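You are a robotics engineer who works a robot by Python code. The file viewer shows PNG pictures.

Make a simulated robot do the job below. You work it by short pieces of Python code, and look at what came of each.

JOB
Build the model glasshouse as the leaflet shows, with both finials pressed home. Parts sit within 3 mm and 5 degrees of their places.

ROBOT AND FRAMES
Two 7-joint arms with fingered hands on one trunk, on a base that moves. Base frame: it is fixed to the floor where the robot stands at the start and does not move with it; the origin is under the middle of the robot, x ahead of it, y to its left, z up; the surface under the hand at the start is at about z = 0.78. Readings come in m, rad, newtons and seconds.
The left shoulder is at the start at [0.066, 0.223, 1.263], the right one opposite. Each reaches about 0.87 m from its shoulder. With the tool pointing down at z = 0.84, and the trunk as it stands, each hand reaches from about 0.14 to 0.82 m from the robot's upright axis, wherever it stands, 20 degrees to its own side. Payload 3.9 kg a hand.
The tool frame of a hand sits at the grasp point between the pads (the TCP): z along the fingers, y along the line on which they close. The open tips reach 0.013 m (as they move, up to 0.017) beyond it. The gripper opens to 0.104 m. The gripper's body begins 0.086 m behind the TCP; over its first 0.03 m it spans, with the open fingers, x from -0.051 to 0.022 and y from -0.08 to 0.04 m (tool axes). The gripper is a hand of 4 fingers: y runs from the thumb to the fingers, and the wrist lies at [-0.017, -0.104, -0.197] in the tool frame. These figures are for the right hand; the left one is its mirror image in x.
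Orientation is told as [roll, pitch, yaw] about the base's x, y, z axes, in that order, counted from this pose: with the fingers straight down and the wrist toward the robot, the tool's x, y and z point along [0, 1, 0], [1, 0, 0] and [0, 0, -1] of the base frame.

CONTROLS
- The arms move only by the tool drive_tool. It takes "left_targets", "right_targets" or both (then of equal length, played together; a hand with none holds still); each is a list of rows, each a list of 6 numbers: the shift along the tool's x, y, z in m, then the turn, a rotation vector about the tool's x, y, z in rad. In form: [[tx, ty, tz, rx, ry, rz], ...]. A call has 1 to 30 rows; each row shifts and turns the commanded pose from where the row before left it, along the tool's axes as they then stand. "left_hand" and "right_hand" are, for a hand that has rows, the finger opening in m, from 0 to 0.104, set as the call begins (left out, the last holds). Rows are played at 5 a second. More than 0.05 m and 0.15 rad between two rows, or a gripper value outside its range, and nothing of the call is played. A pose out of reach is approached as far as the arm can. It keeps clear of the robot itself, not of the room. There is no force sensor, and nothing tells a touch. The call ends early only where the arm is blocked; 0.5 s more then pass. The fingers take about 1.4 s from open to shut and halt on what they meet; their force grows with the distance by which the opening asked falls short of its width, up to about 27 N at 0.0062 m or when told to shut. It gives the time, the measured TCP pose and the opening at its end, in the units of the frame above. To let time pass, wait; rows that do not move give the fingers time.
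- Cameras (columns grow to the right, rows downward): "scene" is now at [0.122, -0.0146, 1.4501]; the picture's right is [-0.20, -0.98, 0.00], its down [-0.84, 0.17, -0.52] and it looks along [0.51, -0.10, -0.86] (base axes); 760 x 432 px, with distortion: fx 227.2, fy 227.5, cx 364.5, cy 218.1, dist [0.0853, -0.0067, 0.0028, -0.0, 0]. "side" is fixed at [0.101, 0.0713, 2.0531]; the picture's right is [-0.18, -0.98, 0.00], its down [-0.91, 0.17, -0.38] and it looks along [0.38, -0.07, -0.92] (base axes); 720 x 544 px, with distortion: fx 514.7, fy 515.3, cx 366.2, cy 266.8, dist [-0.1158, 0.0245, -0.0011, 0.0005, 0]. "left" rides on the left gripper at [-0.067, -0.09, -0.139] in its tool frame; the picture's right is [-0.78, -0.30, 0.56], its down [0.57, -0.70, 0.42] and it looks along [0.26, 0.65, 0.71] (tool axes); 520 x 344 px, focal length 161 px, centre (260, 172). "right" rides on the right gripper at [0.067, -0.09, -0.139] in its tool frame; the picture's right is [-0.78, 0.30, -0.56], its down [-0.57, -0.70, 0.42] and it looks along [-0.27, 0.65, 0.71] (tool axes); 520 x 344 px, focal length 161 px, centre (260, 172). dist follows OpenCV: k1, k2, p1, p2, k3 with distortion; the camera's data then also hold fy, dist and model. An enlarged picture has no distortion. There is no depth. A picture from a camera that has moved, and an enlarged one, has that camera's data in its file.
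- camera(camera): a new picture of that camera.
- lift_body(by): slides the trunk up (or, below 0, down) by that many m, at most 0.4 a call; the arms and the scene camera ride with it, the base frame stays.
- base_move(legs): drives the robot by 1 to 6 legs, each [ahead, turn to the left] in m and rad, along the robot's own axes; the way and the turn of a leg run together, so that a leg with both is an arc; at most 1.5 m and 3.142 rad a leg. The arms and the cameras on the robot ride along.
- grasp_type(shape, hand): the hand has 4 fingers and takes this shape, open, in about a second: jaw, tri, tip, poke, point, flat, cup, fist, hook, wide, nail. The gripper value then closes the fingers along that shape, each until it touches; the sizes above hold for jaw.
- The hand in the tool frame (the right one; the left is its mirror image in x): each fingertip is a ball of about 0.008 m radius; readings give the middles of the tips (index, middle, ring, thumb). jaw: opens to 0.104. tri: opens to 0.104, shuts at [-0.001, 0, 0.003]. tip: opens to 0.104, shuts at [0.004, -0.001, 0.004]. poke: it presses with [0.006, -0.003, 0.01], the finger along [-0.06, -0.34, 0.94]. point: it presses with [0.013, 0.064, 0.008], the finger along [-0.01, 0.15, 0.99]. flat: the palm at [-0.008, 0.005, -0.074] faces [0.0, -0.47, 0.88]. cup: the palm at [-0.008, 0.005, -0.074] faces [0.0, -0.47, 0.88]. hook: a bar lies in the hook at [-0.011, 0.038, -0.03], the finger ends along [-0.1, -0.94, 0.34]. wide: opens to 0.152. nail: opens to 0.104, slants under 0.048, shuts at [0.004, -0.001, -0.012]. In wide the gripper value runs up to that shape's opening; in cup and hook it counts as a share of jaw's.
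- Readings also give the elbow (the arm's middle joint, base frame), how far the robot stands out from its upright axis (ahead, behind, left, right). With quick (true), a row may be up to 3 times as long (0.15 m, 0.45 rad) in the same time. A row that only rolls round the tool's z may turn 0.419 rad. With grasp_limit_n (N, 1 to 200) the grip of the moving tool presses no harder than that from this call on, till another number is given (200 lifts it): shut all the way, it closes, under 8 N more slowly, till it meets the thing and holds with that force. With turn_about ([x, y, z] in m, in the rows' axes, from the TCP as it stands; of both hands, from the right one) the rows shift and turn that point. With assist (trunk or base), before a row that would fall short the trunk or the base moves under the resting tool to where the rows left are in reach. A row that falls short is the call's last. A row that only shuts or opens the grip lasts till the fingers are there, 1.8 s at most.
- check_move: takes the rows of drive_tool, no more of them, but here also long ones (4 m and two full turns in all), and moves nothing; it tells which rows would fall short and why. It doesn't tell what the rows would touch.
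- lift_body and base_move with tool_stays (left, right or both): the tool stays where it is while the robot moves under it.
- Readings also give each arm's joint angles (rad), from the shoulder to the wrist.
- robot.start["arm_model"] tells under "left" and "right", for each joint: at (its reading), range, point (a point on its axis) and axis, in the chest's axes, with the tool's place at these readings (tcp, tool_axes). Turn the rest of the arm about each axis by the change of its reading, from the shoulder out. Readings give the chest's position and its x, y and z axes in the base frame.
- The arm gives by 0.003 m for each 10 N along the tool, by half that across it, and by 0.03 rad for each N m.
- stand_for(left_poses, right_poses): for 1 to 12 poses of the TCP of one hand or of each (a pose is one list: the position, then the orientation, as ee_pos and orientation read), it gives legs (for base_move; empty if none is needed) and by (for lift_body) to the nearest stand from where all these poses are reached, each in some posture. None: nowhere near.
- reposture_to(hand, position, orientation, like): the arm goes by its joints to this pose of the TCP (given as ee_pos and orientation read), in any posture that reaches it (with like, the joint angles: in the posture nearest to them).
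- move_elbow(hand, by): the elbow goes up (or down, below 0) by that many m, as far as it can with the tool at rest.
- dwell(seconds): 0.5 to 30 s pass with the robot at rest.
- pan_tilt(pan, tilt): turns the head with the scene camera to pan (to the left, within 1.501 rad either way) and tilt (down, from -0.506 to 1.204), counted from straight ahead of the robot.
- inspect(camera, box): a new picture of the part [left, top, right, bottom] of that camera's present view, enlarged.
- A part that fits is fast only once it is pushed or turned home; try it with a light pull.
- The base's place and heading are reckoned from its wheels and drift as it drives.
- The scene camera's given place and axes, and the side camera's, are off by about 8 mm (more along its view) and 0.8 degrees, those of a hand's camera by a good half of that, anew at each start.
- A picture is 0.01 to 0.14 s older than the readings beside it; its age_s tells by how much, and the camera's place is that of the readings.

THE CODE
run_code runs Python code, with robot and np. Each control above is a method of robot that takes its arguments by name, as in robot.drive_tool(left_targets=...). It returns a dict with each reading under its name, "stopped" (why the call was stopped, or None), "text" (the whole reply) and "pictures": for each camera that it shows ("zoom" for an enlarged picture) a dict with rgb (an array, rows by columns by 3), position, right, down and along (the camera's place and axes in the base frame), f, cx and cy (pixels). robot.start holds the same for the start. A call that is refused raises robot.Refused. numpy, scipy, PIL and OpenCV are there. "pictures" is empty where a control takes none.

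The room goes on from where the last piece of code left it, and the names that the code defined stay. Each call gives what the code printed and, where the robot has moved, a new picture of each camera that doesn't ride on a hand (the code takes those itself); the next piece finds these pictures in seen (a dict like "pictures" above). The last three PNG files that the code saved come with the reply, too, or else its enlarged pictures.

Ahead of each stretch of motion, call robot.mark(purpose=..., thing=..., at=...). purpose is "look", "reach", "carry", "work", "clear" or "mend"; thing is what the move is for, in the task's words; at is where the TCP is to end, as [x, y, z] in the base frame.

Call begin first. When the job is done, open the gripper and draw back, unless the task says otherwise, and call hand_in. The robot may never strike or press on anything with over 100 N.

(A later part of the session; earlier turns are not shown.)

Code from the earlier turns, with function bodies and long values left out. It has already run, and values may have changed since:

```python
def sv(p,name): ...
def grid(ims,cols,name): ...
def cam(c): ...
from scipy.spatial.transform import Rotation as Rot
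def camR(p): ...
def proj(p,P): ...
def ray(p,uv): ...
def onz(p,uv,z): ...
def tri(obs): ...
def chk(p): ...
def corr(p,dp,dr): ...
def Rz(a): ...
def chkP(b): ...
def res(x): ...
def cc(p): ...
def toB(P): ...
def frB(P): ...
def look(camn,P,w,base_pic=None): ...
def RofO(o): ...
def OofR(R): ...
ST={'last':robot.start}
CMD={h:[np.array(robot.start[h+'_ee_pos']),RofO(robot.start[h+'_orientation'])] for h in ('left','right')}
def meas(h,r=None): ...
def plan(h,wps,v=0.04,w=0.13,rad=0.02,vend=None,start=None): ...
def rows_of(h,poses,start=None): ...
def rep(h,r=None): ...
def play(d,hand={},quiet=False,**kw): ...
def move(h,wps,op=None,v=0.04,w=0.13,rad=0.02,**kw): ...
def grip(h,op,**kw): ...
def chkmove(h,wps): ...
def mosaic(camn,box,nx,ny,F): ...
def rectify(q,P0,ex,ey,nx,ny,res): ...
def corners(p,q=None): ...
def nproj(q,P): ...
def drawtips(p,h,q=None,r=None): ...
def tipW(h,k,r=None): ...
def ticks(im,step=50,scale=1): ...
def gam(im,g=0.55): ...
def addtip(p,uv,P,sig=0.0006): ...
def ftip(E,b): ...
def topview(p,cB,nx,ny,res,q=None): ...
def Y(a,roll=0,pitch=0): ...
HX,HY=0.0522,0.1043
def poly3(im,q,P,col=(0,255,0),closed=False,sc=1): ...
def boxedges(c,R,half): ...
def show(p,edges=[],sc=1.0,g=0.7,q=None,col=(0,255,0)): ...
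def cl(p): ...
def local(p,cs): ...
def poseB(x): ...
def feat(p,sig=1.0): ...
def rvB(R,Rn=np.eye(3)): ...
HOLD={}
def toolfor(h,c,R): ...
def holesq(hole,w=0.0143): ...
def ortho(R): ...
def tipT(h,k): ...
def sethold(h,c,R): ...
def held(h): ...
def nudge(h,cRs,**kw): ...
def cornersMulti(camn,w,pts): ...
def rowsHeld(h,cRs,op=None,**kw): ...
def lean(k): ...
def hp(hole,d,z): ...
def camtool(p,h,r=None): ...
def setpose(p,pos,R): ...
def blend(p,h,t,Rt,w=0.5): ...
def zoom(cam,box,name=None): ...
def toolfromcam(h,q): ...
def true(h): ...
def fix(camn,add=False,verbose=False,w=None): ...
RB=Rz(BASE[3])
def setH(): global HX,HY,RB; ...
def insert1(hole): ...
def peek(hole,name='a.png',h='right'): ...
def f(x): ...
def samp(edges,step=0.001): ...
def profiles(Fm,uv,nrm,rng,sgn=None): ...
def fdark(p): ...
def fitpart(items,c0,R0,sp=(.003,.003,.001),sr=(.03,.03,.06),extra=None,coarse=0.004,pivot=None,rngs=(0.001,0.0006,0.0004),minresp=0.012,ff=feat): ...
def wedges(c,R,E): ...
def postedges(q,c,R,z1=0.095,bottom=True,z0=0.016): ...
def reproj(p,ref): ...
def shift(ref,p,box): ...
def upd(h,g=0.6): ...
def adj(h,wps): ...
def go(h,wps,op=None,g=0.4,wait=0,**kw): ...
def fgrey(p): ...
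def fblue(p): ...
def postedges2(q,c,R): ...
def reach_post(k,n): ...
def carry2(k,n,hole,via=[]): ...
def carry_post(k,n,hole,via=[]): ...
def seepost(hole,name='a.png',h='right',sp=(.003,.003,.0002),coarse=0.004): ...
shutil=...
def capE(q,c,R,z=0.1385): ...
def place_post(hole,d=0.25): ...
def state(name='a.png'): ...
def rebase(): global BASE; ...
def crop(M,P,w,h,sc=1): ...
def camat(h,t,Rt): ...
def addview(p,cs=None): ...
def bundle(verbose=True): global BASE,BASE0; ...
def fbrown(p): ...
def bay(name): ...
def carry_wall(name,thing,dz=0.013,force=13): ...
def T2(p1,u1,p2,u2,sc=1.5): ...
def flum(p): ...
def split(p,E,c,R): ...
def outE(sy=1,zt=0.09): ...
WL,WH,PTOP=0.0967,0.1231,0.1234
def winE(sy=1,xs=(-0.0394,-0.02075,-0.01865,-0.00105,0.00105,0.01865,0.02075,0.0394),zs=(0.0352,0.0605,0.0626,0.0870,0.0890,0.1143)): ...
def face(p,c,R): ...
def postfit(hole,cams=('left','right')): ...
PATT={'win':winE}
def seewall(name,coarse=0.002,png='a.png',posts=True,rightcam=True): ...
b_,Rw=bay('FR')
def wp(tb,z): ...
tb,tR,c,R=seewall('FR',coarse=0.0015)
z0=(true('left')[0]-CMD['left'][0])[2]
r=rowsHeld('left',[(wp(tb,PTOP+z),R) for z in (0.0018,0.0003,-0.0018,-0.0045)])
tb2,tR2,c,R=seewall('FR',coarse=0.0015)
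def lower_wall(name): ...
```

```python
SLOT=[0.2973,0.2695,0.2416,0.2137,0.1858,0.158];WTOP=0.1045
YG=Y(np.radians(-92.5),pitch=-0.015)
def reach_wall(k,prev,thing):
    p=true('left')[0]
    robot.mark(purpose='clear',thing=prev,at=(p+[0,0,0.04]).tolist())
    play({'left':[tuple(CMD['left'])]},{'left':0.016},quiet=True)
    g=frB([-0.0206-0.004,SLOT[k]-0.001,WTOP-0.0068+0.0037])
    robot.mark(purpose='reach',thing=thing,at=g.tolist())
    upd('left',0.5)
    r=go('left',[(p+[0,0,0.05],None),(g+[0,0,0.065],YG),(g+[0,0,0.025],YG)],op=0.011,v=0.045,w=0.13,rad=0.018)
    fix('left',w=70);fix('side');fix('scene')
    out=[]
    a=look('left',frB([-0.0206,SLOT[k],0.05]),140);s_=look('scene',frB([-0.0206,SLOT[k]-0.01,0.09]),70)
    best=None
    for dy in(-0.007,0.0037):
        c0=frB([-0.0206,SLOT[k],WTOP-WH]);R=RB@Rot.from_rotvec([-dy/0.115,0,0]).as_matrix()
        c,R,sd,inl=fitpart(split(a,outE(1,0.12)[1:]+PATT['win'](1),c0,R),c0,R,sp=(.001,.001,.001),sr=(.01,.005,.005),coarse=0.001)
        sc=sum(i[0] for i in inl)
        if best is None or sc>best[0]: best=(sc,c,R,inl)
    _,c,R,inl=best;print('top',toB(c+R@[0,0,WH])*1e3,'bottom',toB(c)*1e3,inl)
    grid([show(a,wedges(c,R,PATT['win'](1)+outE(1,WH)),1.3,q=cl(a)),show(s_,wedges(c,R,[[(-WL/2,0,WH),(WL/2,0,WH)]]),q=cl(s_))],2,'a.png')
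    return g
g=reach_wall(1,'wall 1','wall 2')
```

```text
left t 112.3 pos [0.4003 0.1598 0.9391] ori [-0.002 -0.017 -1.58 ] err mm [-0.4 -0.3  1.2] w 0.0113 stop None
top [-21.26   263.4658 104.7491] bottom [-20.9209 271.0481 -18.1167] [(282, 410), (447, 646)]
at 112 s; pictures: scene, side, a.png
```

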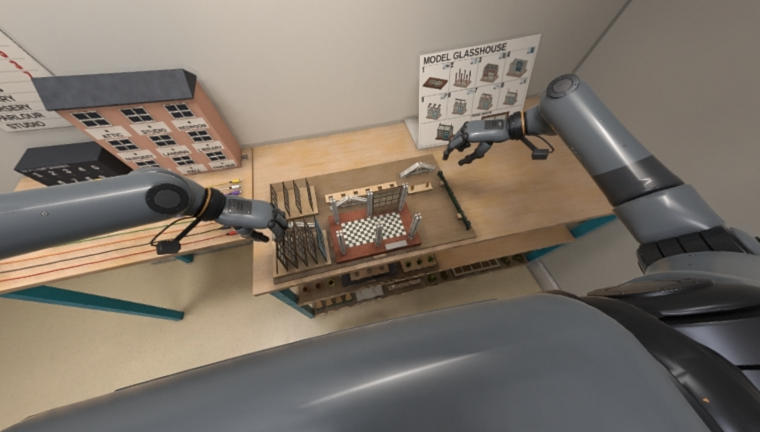

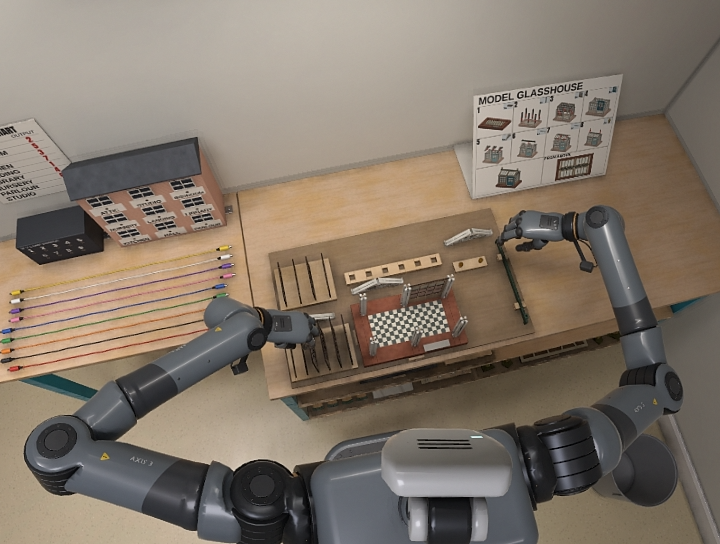

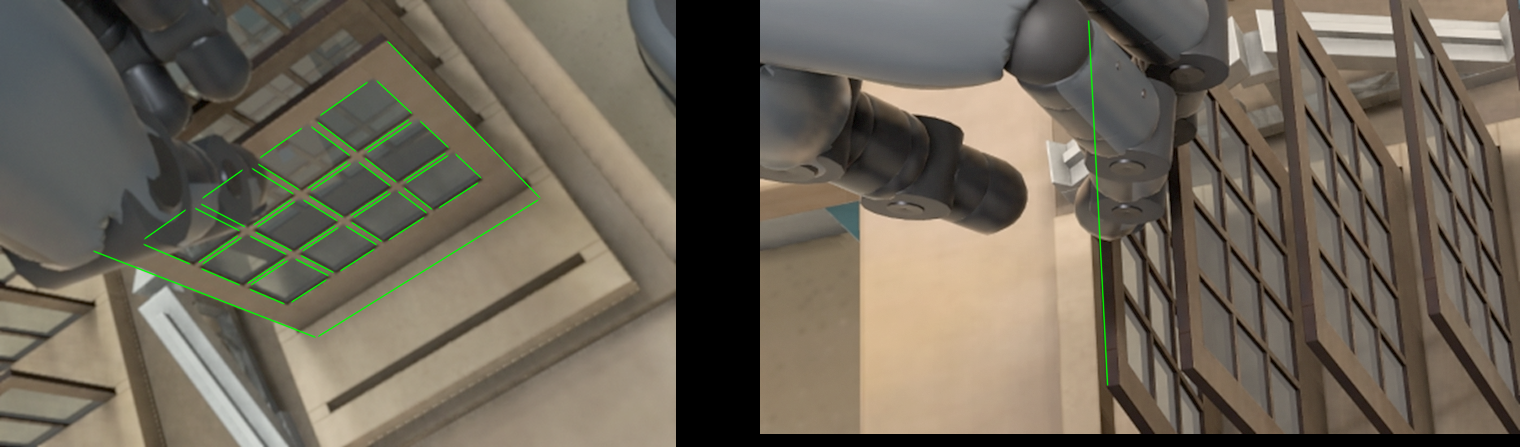

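```python
def take_wall(k,g,thing):
    upd('left',0.7)
    r=go('left',[(g,YG)],v=0.012,quiet=True,g=0)
    r=grip('left',0.0,grasp_limit_n=6);print(r['left_fingertips'])
    fix('left',w=70)
    c0=frB([-0.0208,SLOT[k]+0.0005,WTOP-WH]);a=look('left',c0+[0,0,0.07],150)
    c,R,sd,inl=fitpart(split(a,outE(1,0.12)[1:]+PATT['win'](1),c0,RB),c0,RB,sp=(.001,.002,.001),sr=(.02,.01,.01),coarse=0.002,pivot=(0,0,0.11))
    sethold('left',c,R);print('in rack',toB(c)*1e3,np.degrees(rvB(R)),inl,'hold',HOLD['left'][0]*1e3)
    return r['left_grip_width']
take_wall(1,g,'wall 2')
r=carry_wall('FL','wall 2',dz=0.012,force=6)
if r: tb,tR,c,R=seewall('FL',coarse=0.005)
```

```text
left t 114.4 pos [0.4018 0.1609 0.9124] ori [ 0.001 -0.01  -1.572] err mm [-0.1  0.6 -0.7] w 0.0013 stop None
[[-0.0069, 0.0071, 0.0036], [0.0106, 0.0078, 0.0031], [0.0295, 0.0052, 0.0], [0.0, -0.0091, 0.0017]]
in rack [-20.7467 270.2795 -18.5064] [0.7153 0.0559 0.4093] [(403, 528), (293, 528)] hold [  3.1936  -3.9339 119.3592]
left t 119.4 pos [ 0.4904 -0.0554  1.0664] ori [ 0.003 -0.023 -0.005] err mm [ 1.6  0.6 -0.1] w 0.0001 stop None
 post off [-0.07  0.21] [(60, 60), (43, 60), (31, 60), (18, 60)]; post off [-0.17  0.3 ] [(62, 120), (28, 60), (60, 60), (49, 60)];
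end across [-2.06  4.83] along 0.05 z [ 9.07 10.36] rot [ 1.86 -0.7   4.16] [(147, 410), (494, 722), (206, 384), (226, 384), (427, 574), (396, 870)] hold [  4.1  -7.8 120.5]
at 119 s; pictures: scene, side, a.png
```

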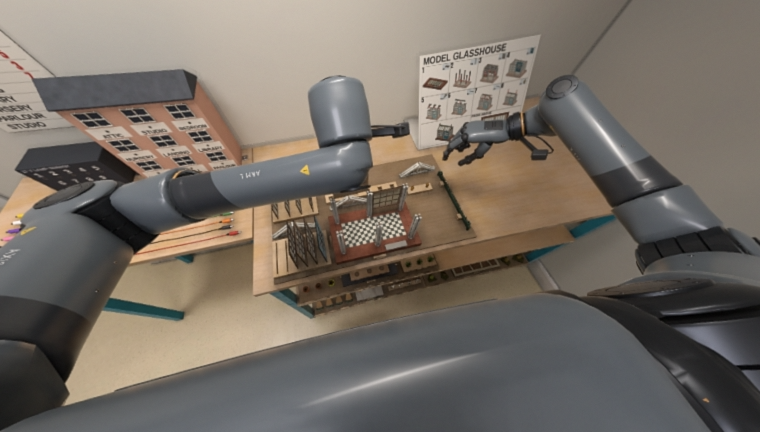

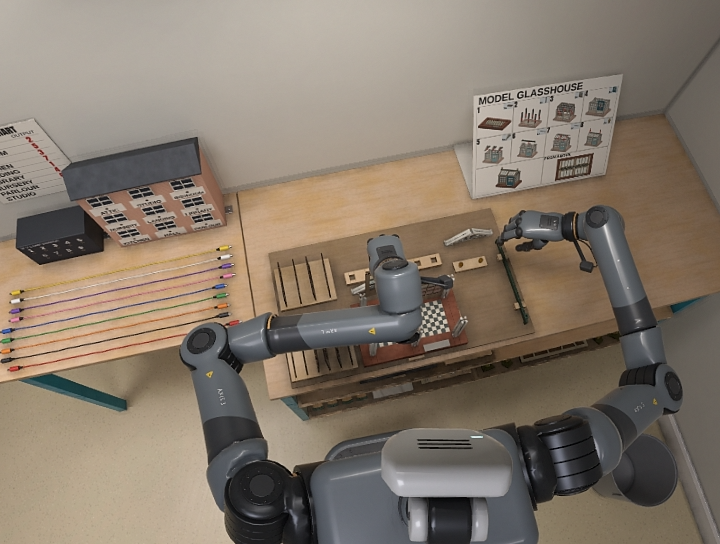

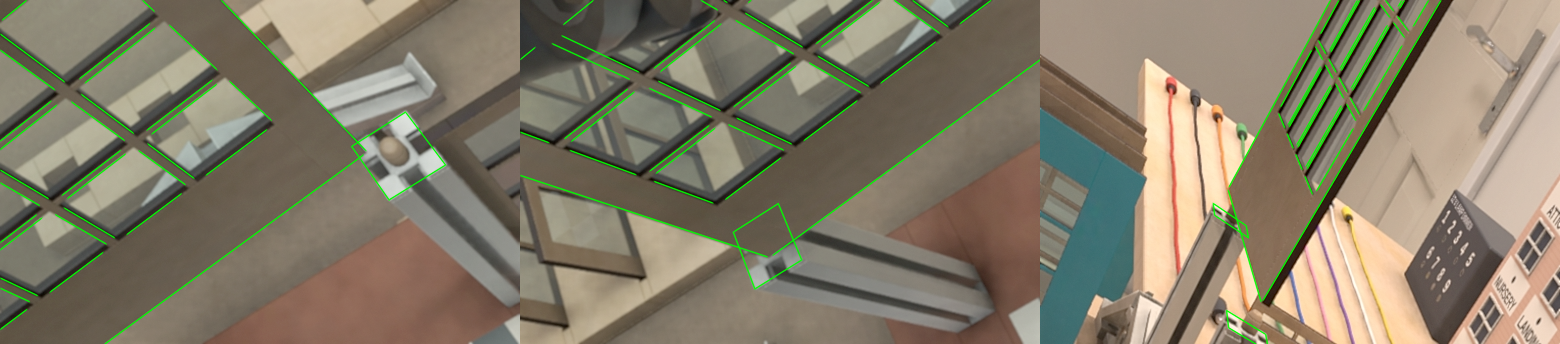

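```python
def werr(tb,tR,c,R):
    e=tR.T@(c-wp(tb,0));yw_=Rot.from_matrix(tR.T@R).as_rotvec()[2]
    return abs(e[0]),abs(e[1])+abs(yw_)*WL/2,e[2]-PTOP
def place_wall(name,tb,tR,**kw):
    c,R=held('left');z=toB(c)[2]-PTOP
    if z>0.006:
        r=nudge('left',[(wp(tb,PTOP+max(0.0085,z-0.001)),tR),(wp(tb,PTOP+0.003),tR)],v=0.004,w=0.04,rad=0.001,quiet=True)
        tb,tR,c,R=seewall(name,coarse=0.002,**kw)
    al,ac,z=werr(tb,tR,c,R)
    if al>0.0014 or ac>0.0012:
        r=rowsHeld('left',[(wp(tb,PTOP+z),tR),(wp(tb,PTOP+min(z,0.0024)),tR)],quiet=True)
        tb,tR,c,R=seewall(name,coarse=0.0015,**kw);al,ac,z=werr(tb,tR,c,R)
        if al>0.0014 or ac>0.0012: print('not lined up');return False
    z0=(true('left')[0]-CMD['left'][0])[2];h0=HOLD['left'][0].copy()
    r=rowsHeld('left',[(wp(tb,PTOP+z_),tR) for z_ in (0.0018,0.0003,-0.0018,-0.0045)],quiet=True)
    tb2,tR2,c,R=seewall(name,coarse=0.0015,**kw);lag=(true('left')[0]-CMD['left'][0])[2]-z0;print('lag',lag*1e3)
    zz=max(toB(c+R@[s_*WL/2,0,0])[2] for s_ in(-1,1))-PTOP
    if zz>-0.003 or werr(tb2,tR2,c,R)[1]>0.001: print('not in');return False
    shutil.copy('a.png','b.png');lower_wall(name);return True
ok=place_wall('FL',tb,tR)
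```

```text
post off [-0.19  0.04] [(60, 60), (40, 60), (31, 60), (18, 60)]; post off [-0.18  0.29] [(65, 120), (40, 60), (44, 60), (44, 60)];
end across [-0.48 -0.12] along 1.35 z [3.41 4.03] rot [-0.15 -0.37  0.21] [(93, 410), (465, 722), (174, 384), (172, 384), (432, 574), (311, 870)] hold [  4.3  -7.9 120.7]
 post off [-0.1   0.04] [(59, 60), (35, 60), (29, 60), (16, 60)]; post off [-0.04  0.54] [(72, 120), (43, 60), (53, 60), (34, 60)];
end across [ 0.21 -0.24] along -0.61 z [-4.82 -5.07] rot [-0.01  0.15 -0.31] [(114, 410), (483, 722), (188, 384), (178, 384), (456, 588), (347, 856)] hold [  4.3  -8.  120.7]
lag -0.44658352004045554
left t 123.5 pos [ 0.4878 -0.0536  0.9336] ori [-0.006 -0.058 -0.073] err mm [1.8 1.8 0.1] w 0.0001 stop None
by hand [52.5825 53.0626  0.291 ] true-cmd [ 2.2727  1.2167 -0.1837]
at 124 s; pictures: scene, side, b.png, a.png
```

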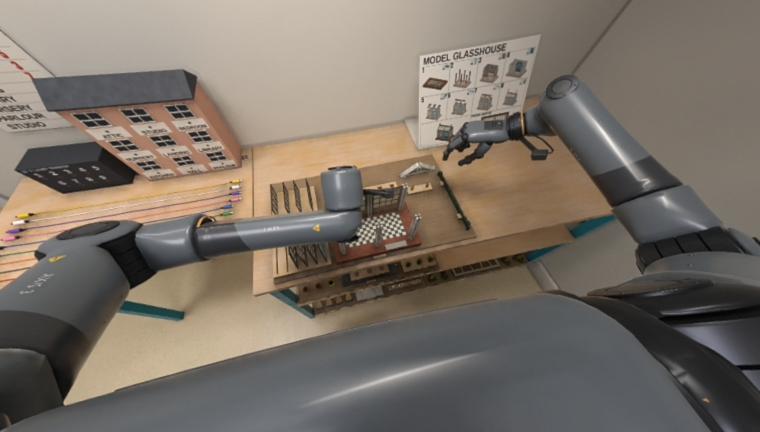

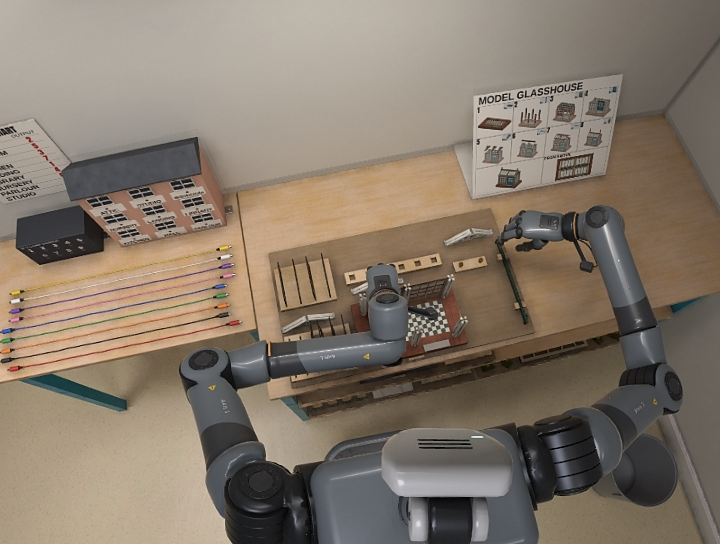

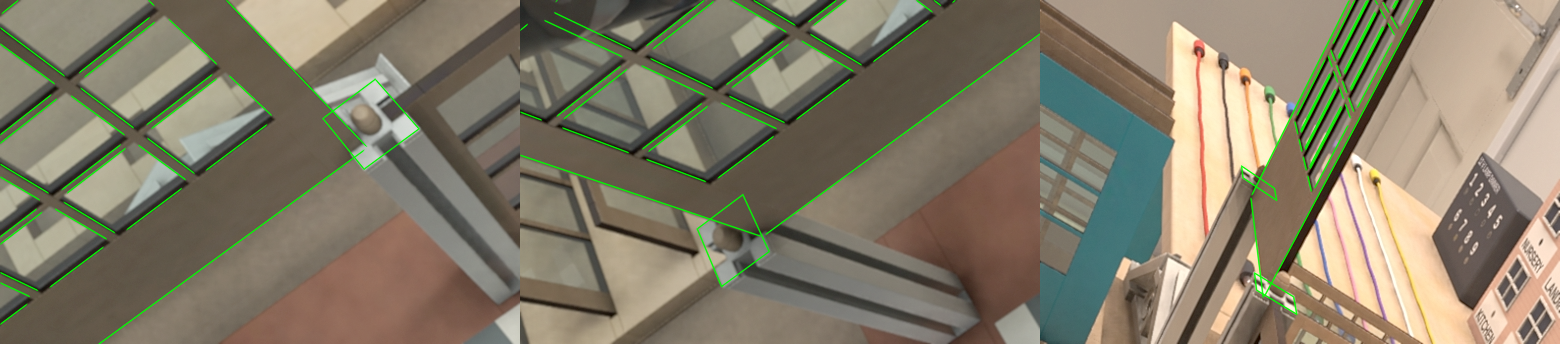

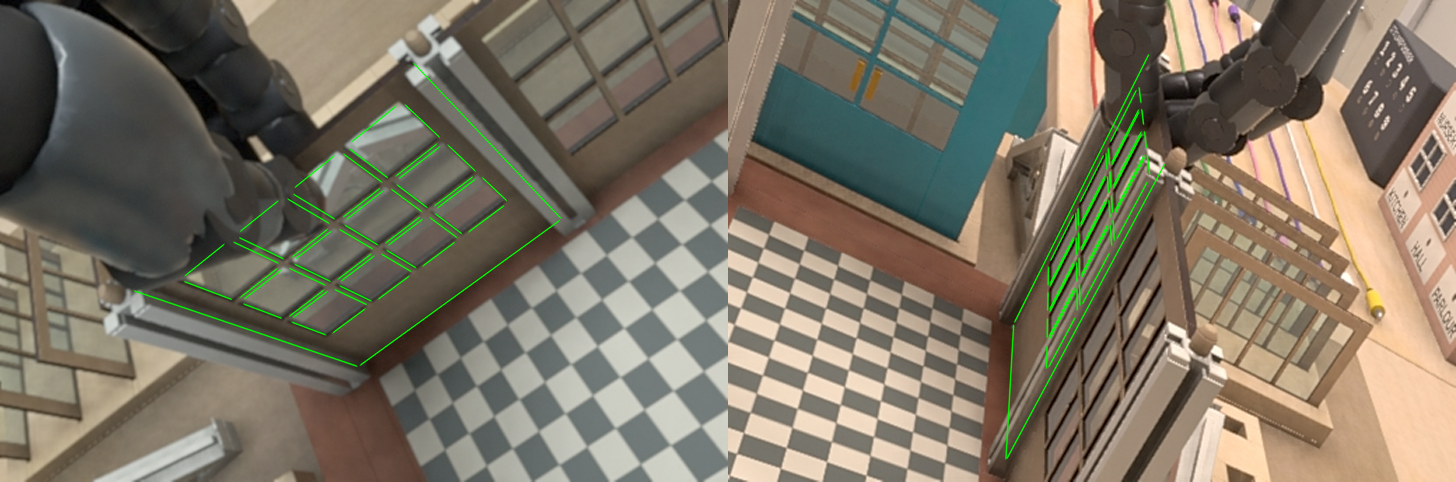

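```python
HW=(HOLD['left'][0].copy(),HOLD['left'][1].copy())
YG=Y(np.radians(-94.5),pitch=-0.035)
def carry_wall(name,thing,dz=0.013,force=6):
    b,Rw=bay(name);c,R=held('left')
    t0,R0t=true('left');HOLD['left']=(np.array([HOLD['left'][0][0]+0.0005,-0.007,HOLD['left'][0][2]+0.0007]),Rot.concatenate([Rot.from_matrix(HW[1]),Rot.from_matrix(HOLD['left'][1])]).mean([3,1]).as_matrix())
    t1,R1t=toolfor('left',frB([*b,PTOP+dz]),Rw)
    top=t0.copy();top[2]=t1[2]+0.03
    W=[(top,R0t),(t1+[0,0,0.03],R1t),(t1,R1t)]
    rr=robot.check_move(left_targets=rows_of('left',[(np.array(p),R) for p,R in W]))
    if 'every row' not in rr['text']: print(rr['text']);return
    robot.mark(purpose='carry',thing=thing,at=toolfor('left',frB([*b,0]),Rw)[0].tolist())
    return go('left',W,v=0.04,w=0.12,rad=0.022,g=0,grasp_limit_n=force)
g=reach_wall(2,'wall 2','wall 3');shutil.copy('a.png','b.png')
```

```text
left t 128.5 pos [0.4034 0.1339 0.9369] ori [ 0.001 -0.035 -1.609] err mm [ 1.2  2.  -1.1] w 0.0104 stop None
top [-21.3571 235.9724 105.3553] bottom [-21.0922 243.686  -17.5025] [(313, 410), (475, 646)]
at 129 s; pictures: scene, side, a.png, b.png
```

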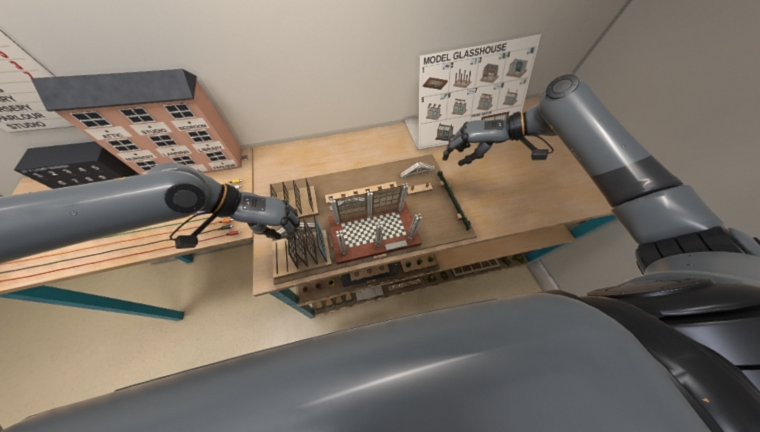

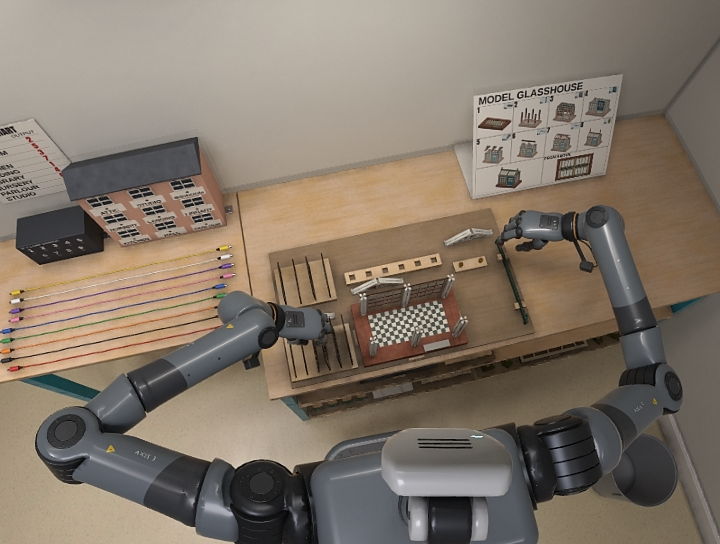

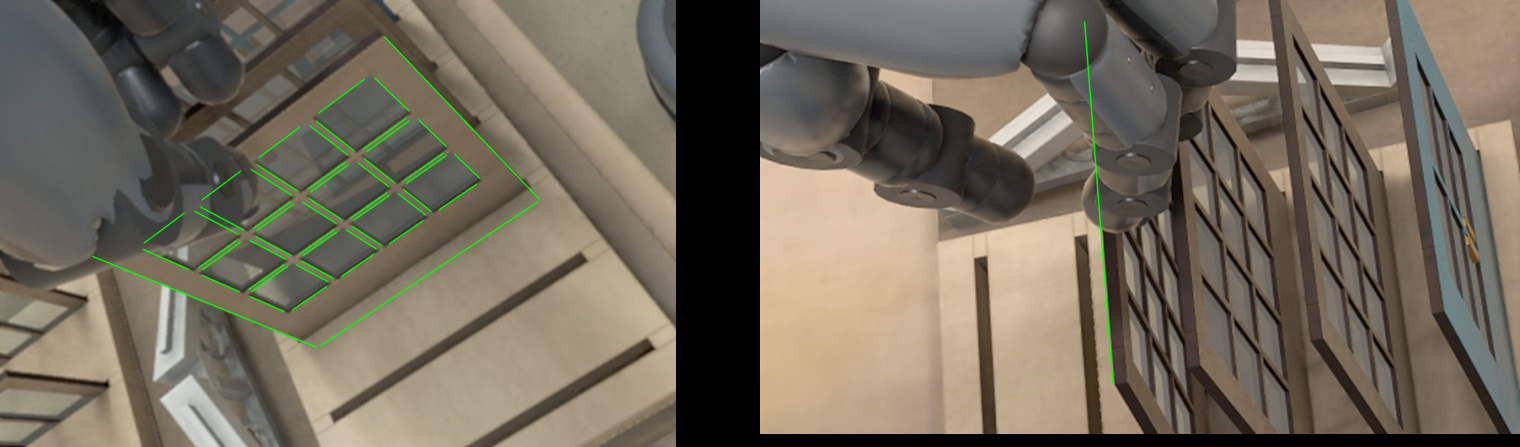

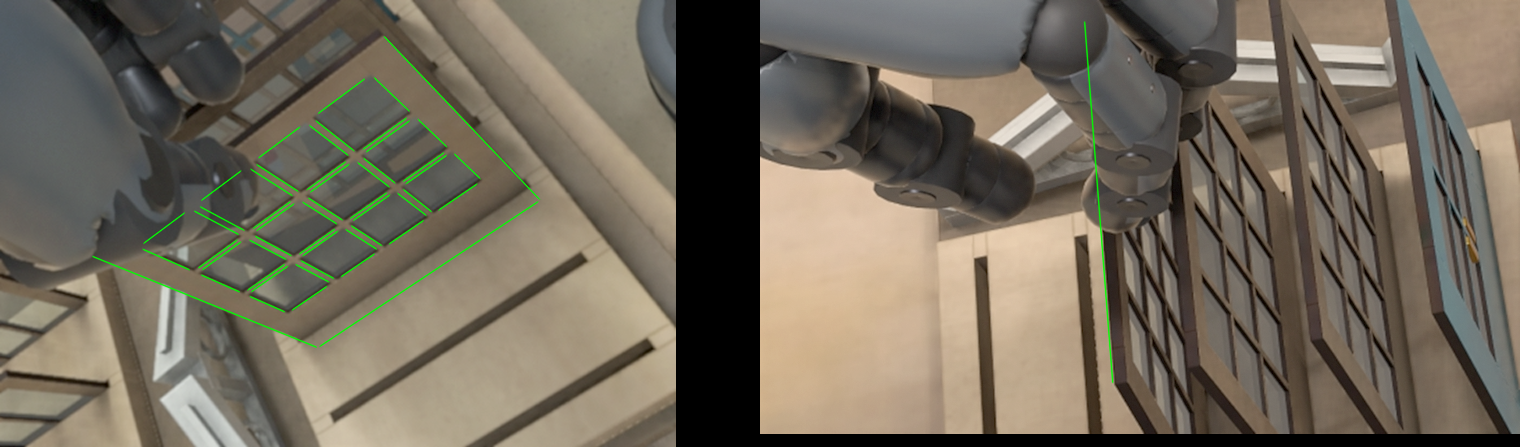

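```python
take_wall(2,g,'wall 3')
r=carry_wall('EL','wall 3',dz=0.012)
if r: tb,tR,c,R=seewall('EL',coarse=0.005)
```

```text
left t 130.3 pos [0.4016 0.1328 0.913 ] ori [-0.001 -0.033 -1.61 ] err mm [-0.3  1.2 -0.1] w 0.0009 stop None
[[-0.0065, 0.0075, 0.0037], [0.0109, 0.0081, 0.0038], [0.0298, 0.0041, 0.0013], [-0.0003, -0.0105, 0.0035]]
in rack [-22.2396 243.1431 -17.3679] [0.7715 0.5649 0.3075] [(339, 410), (381, 646)] hold [  2.1392  -7.6001 118.862 ]
left t 133.0 pos [ 0.4305 -0.0025  1.0687] ori [-0.004 -0.051 -1.637] err mm [0.7 0.5 1.8] w 0.0016 stop None
 post off [-0.46  1.15] [(57, 60), (45, 60), (19, 60), (29, 60)]; post off [-0.09  0.04] [(71, 120), (19, 60), (30, 60), (34, 60)];
end across [1.26 4.71] along 0.15 z [13.4  12.05] rot [1.86 0.82 1.37] [(315, 410), (383, 722), (156, 384), (210, 384), (0, 232), (679, 1212)] hold [  2.3 -11.  119.5]
at 133 s; pictures: scene, side, a.png
```

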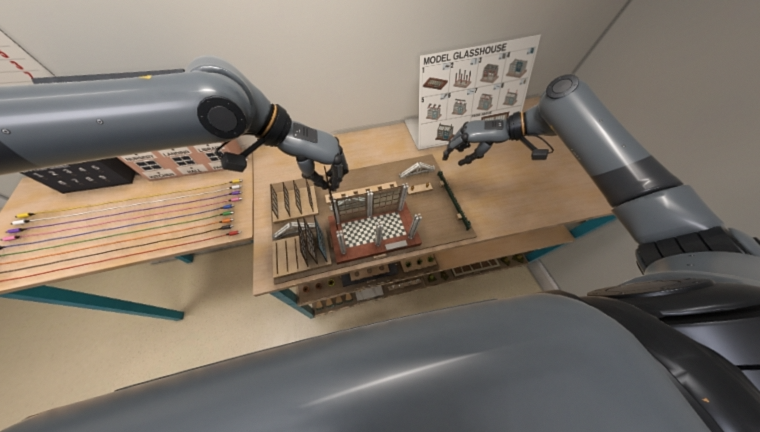

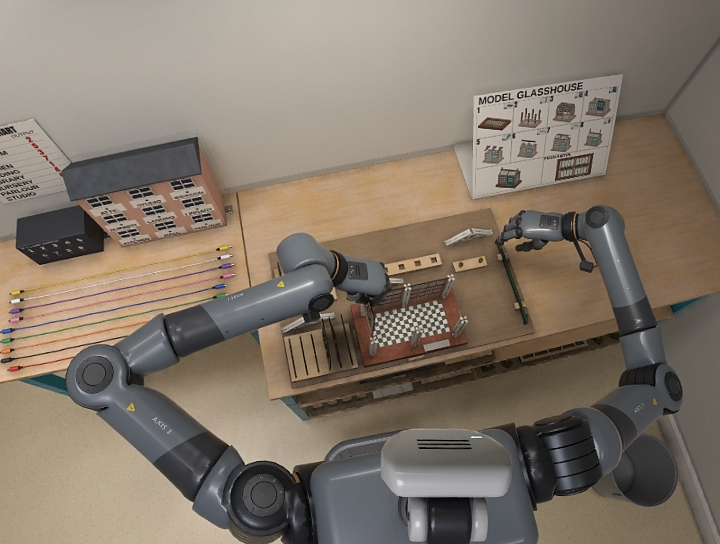

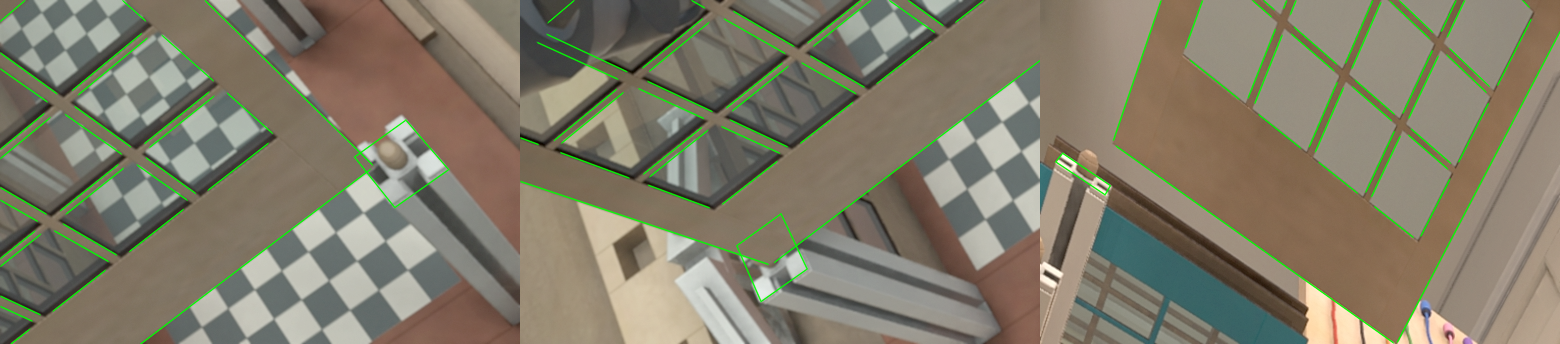

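```python
def capsq(xy):
    out=[]
    for a in(-1,1):
        for b in(-1,1):
            out.append([frB([xy[0]+a*u,xy[1]+b*v,PTOP]) for u,v in[(.0026,.0026),(.0066,.0026),(.0066,.0066),(.0026,.0066),(.0026,.0026)]])
    return out
def postpics(holes,cams=('left','right','scene'),name='b.png'):
    ims=[]
    for xy in holes:
        for cm in cams:
            p=look(cm,frB([*xy,PTOP+0.002]),24);ims.append(show(p,capsq(xy)+wedges(*held('left'),outE(face(p,*held('left')))),520/p['rgb'].shape[1],q=cl(p)))
    grid(ims,len(cams),name)
fix('scene');postpics([(-HX,HY),(HX,HY)])
```

```text
at 133 s; pictures: b.png
```

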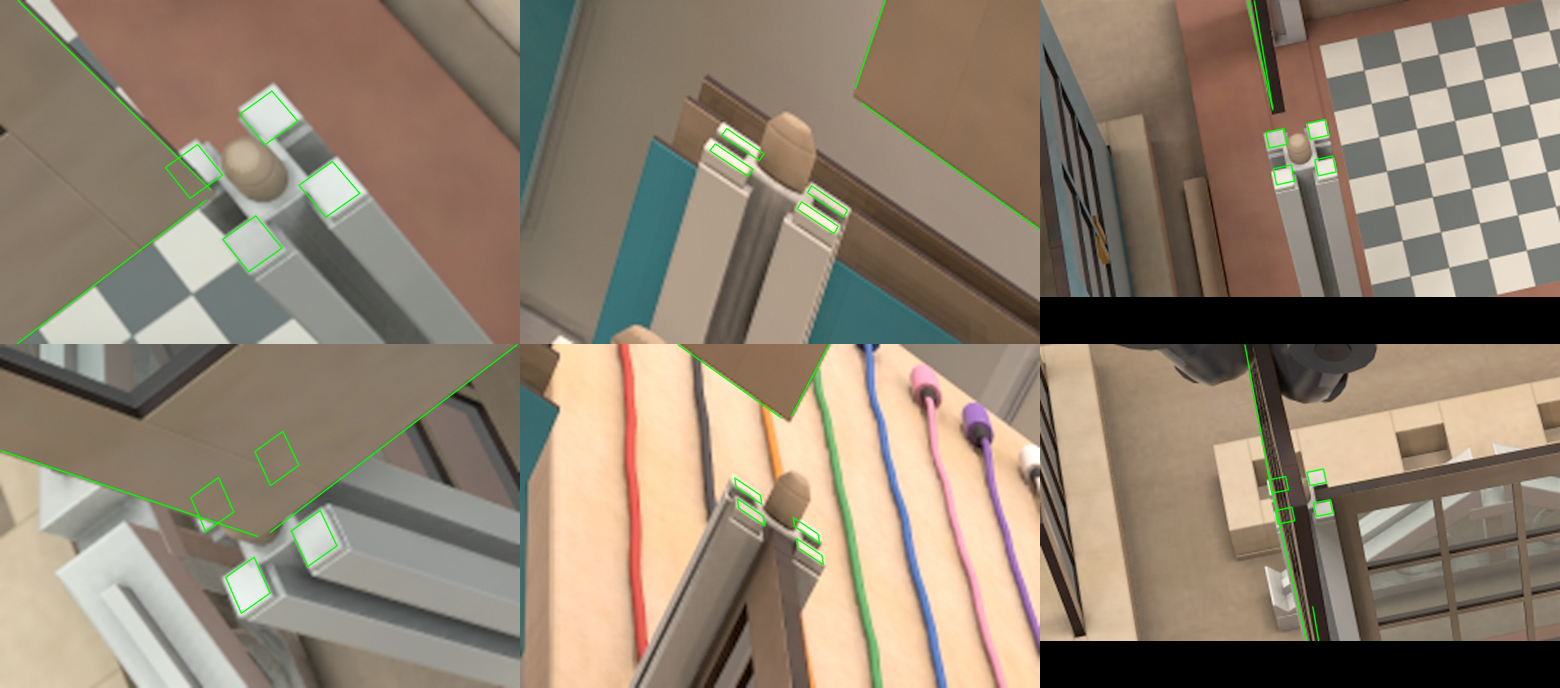

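```python
tb,tR=bay('EL')
ok=place_wall('EL',tb,tR,posts=False)
```

```text
end across [-1.19 -1.48] along 0.02 z [2.03 2.14] rot [-0.23 -0.07 -0.18] [(350, 410), (299, 722), (142, 384), (232, 384), (0, 232), (679, 1212)] hold [  2.4 -11.2 119.3]

end across [0.62 1.42] along 1.62 z [0.12 1.17] rot [ 1.28 -0.62  0.48] [(56, 410), (253, 722), (112, 384), (92, 384), (22, 232), (493, 1212)] hold [  2.8 -11.8 120.5]
not lined up
at 135 s; pictures: scene, side, a.png
```

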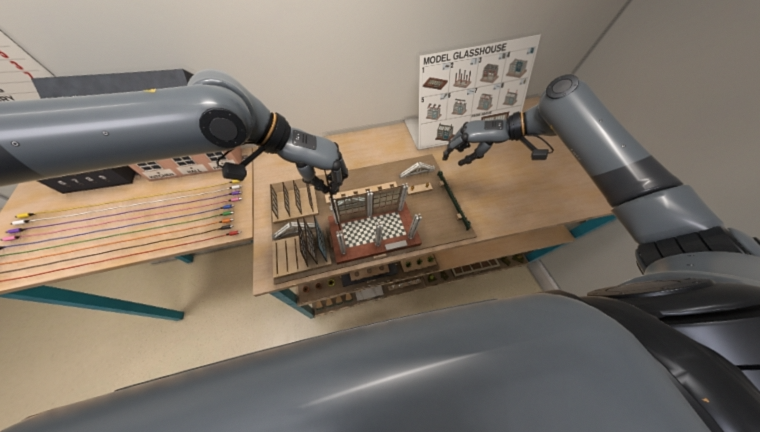

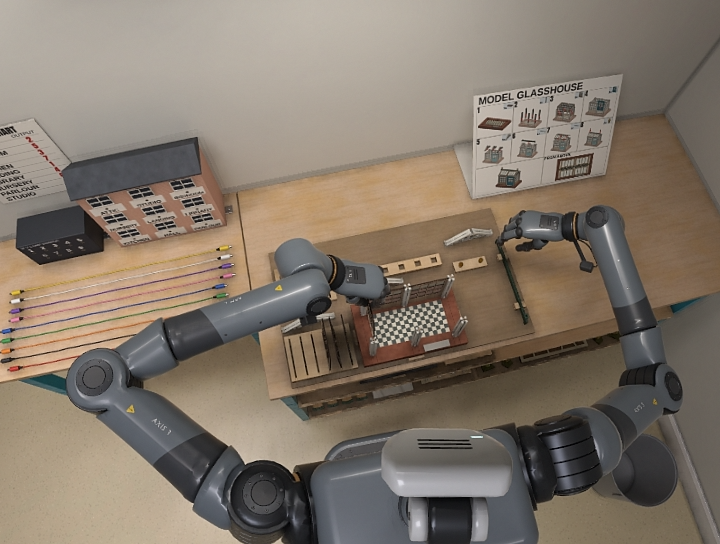

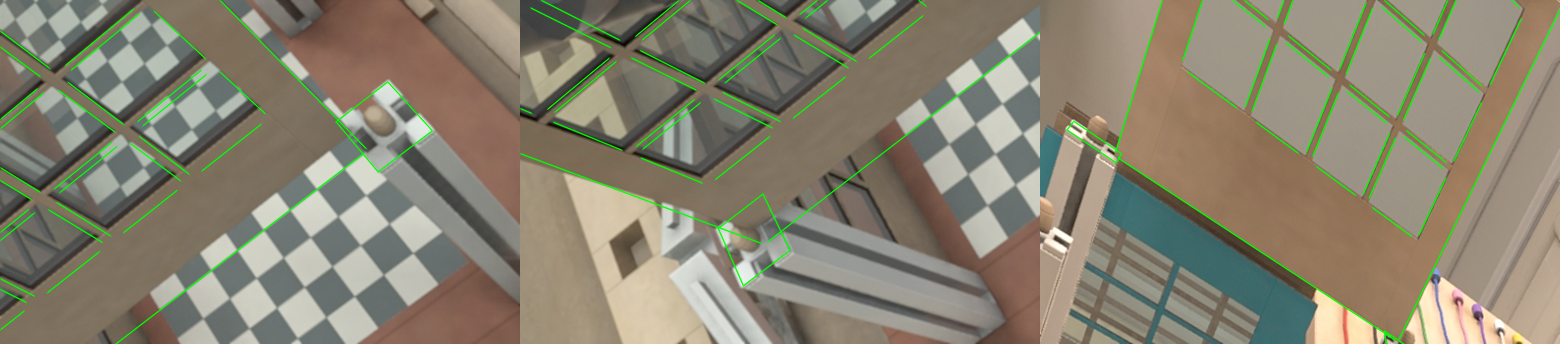

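```python
print(ST['last']['left_fingertips'],ST['last']['left_grip_width'])
c,R=held('left');piv=c+R@[0,0,0.117];R2=Rot.from_rotvec(RB[:,0]*-0.04).as_matrix()@R;sethold('left',piv-R2@[0,0,0.117],R2)
tb,tR,c,R=seewall('EL',coarse=0.004,posts=False)
fix('scene');postpics([(-HX,HY),(HX,HY)])
```

```text
[[-0.0065, 0.0075, 0.0037], [0.0112, 0.0067, 0.0034], [0.0296, 0.0022, 0.0003], [-0.0006, -0.01, 0.0029]] 0.0

end across [-3.93 -2.  ] along 1.76 z [1.02 1.95] rot [-1.8  -0.57  1.14] [(295, 410), (401, 722), (202, 384), (222, 384), (0, 232), (635, 1212)] hold [  3.5  -7.8 120. ]
at 135 s; pictures: a.png, b.png
```

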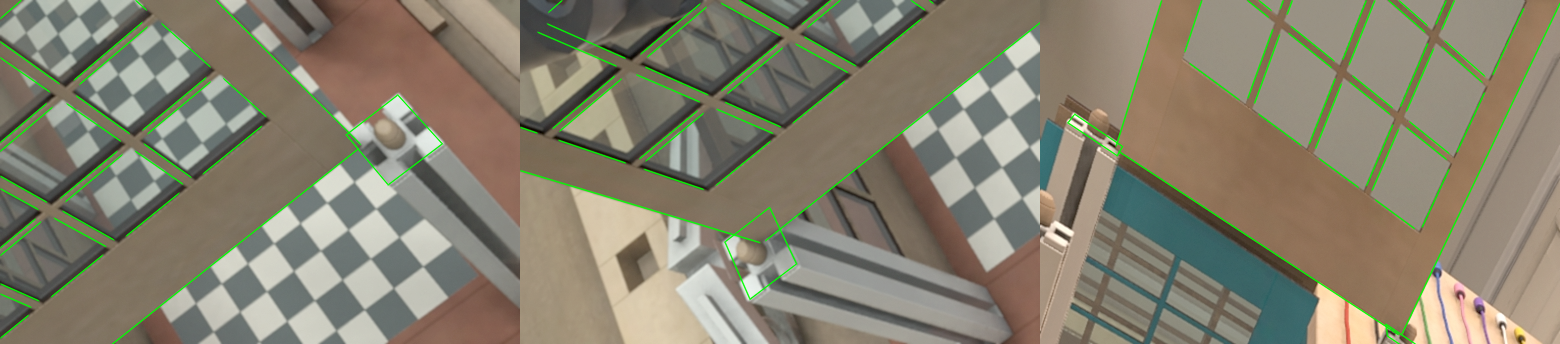

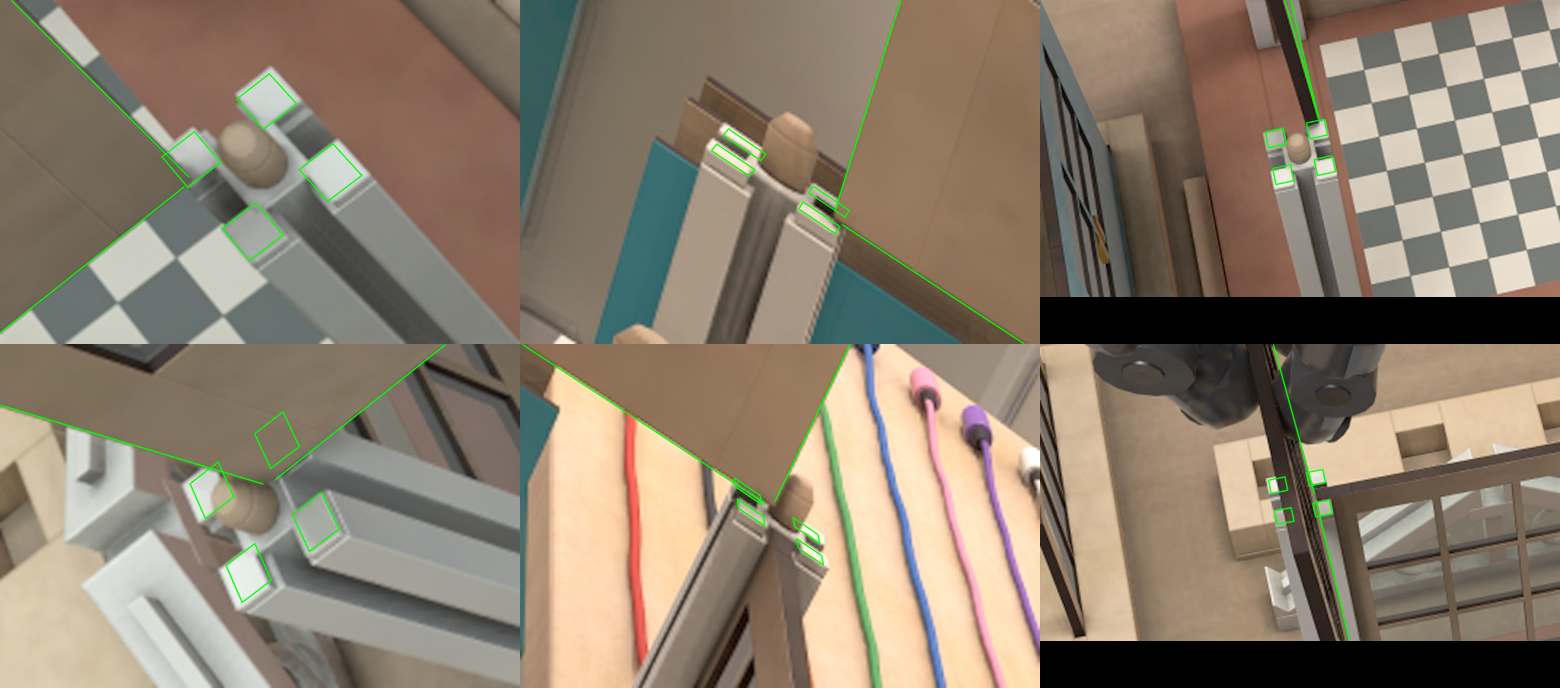

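```python
r=rowsHeld('left',[(wp(tb,PTOP+0.0035),tR),(wp(tb,PTOP+0.003),tR)])
print(r['left_fingertips'])
tb,tR,c,R=seewall('EL',coarse=0.004,posts=False)
al,ac,z=werr(tb,tR,c,R)
if al<0.0014 and ac<0.0012: ok=place_wall('EL',tb,tR,posts=False)
```

```text
left t 135.7 pos [ 0.4288 -0.0014  1.0587] ori [-0.002 -0.055 -1.675] err mm [ 1.1  1.1 -0.1] w 0.0 stop None
[[-0.0065, 0.0075, 0.0037], [0.0112, 0.0067, 0.0034], [0.0296, 0.0022, 0.0003], [-0.0006, -0.01, 0.0029]]

end across [-3.11 -2.12] along -0.91 z [3.77 3.36] rot [-0.87  0.24  0.59] [(344, 410), (308, 722), (142, 384), (234, 384), (0, 232), (628, 1212)] hold [  4.2  -6.2 120.1]
at 136 s; pictures: scene, side, a.png
```

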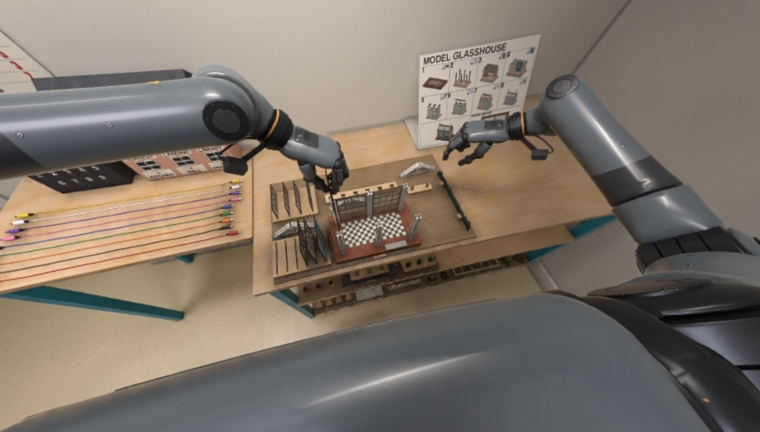

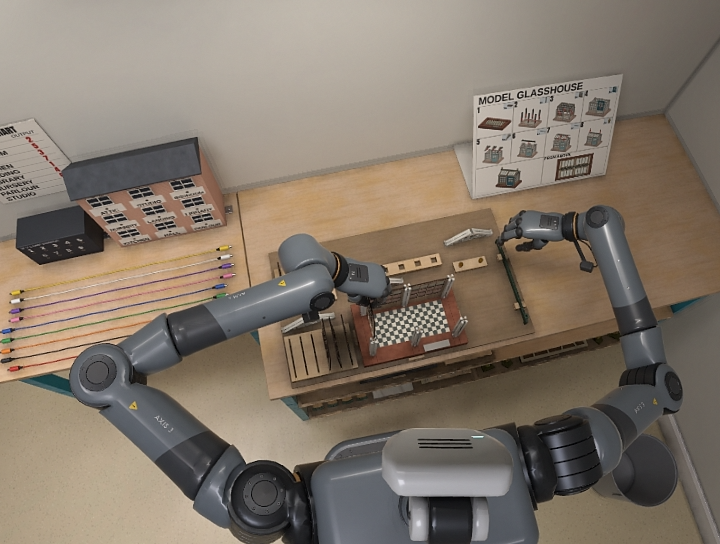

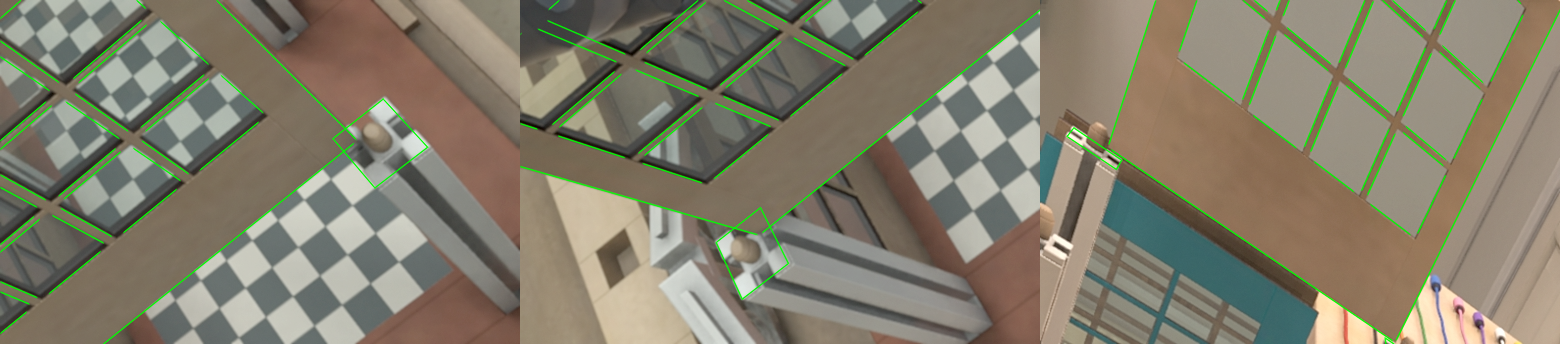

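```python
Rk=RB@Rot.from_rotvec([-0.008,0.002,0]).as_matrix()
r=rowsHeld('left',[(wp(tb,PTOP+0.003),Rk),(wp(tb,PTOP+0.0027),Rk)])
print(r['left_fingertips'])
tb,tR,c,R=seewall('EL',coarse=0.003,posts=False)
al,ac,z=werr(tb,tR,c,R)
if al<0.0014 and ac<0.0012: ok=place_wall('EL',tb,tR,posts=False)
```

```text
left t 136.2 pos [ 0.4282 -0.0004  1.058 ] ori [-0.004 -0.047 -1.685] err mm [-0.   0.3  0.1] w 0.0 stop None
[[-0.0065, 0.0075, 0.0037], [0.0112, 0.0067, 0.0034], [0.0296, 0.0022, 0.0003], [-0.0006, -0.01, 0.0029]]

end across [0.81 1.09] along 0.07 z [2.4  2.17] rot [-0.42  0.14  0.17] [(285, 410), (447, 722), (212, 384), (236, 384), (0, 232), (678, 1212)] hold [  4.   -6.3 120.1]

end across [ 0.2  -0.21] along -0.51 z [-4.73 -4.78] rot [-0.23  0.03 -0.24] [(224, 410), (394, 722), (198, 384), (200, 384), (3, 232), (698, 1212)] hold [  4.1  -5.7 120.3]
lag 0.004523889315377616
left t 139.1 pos [ 0.4294 -0.0016  0.9321] ori [ 0.004 -0.039 -1.685] err mm [ 1.   1.4 -0.6] w 0.0 stop None
by hand [  0.7034 104.7241  -0.0256] true-cmd [ 0.9142  1.1043 -0.2078]
at 139 s; pictures: scene, side, b.png, a.png
```

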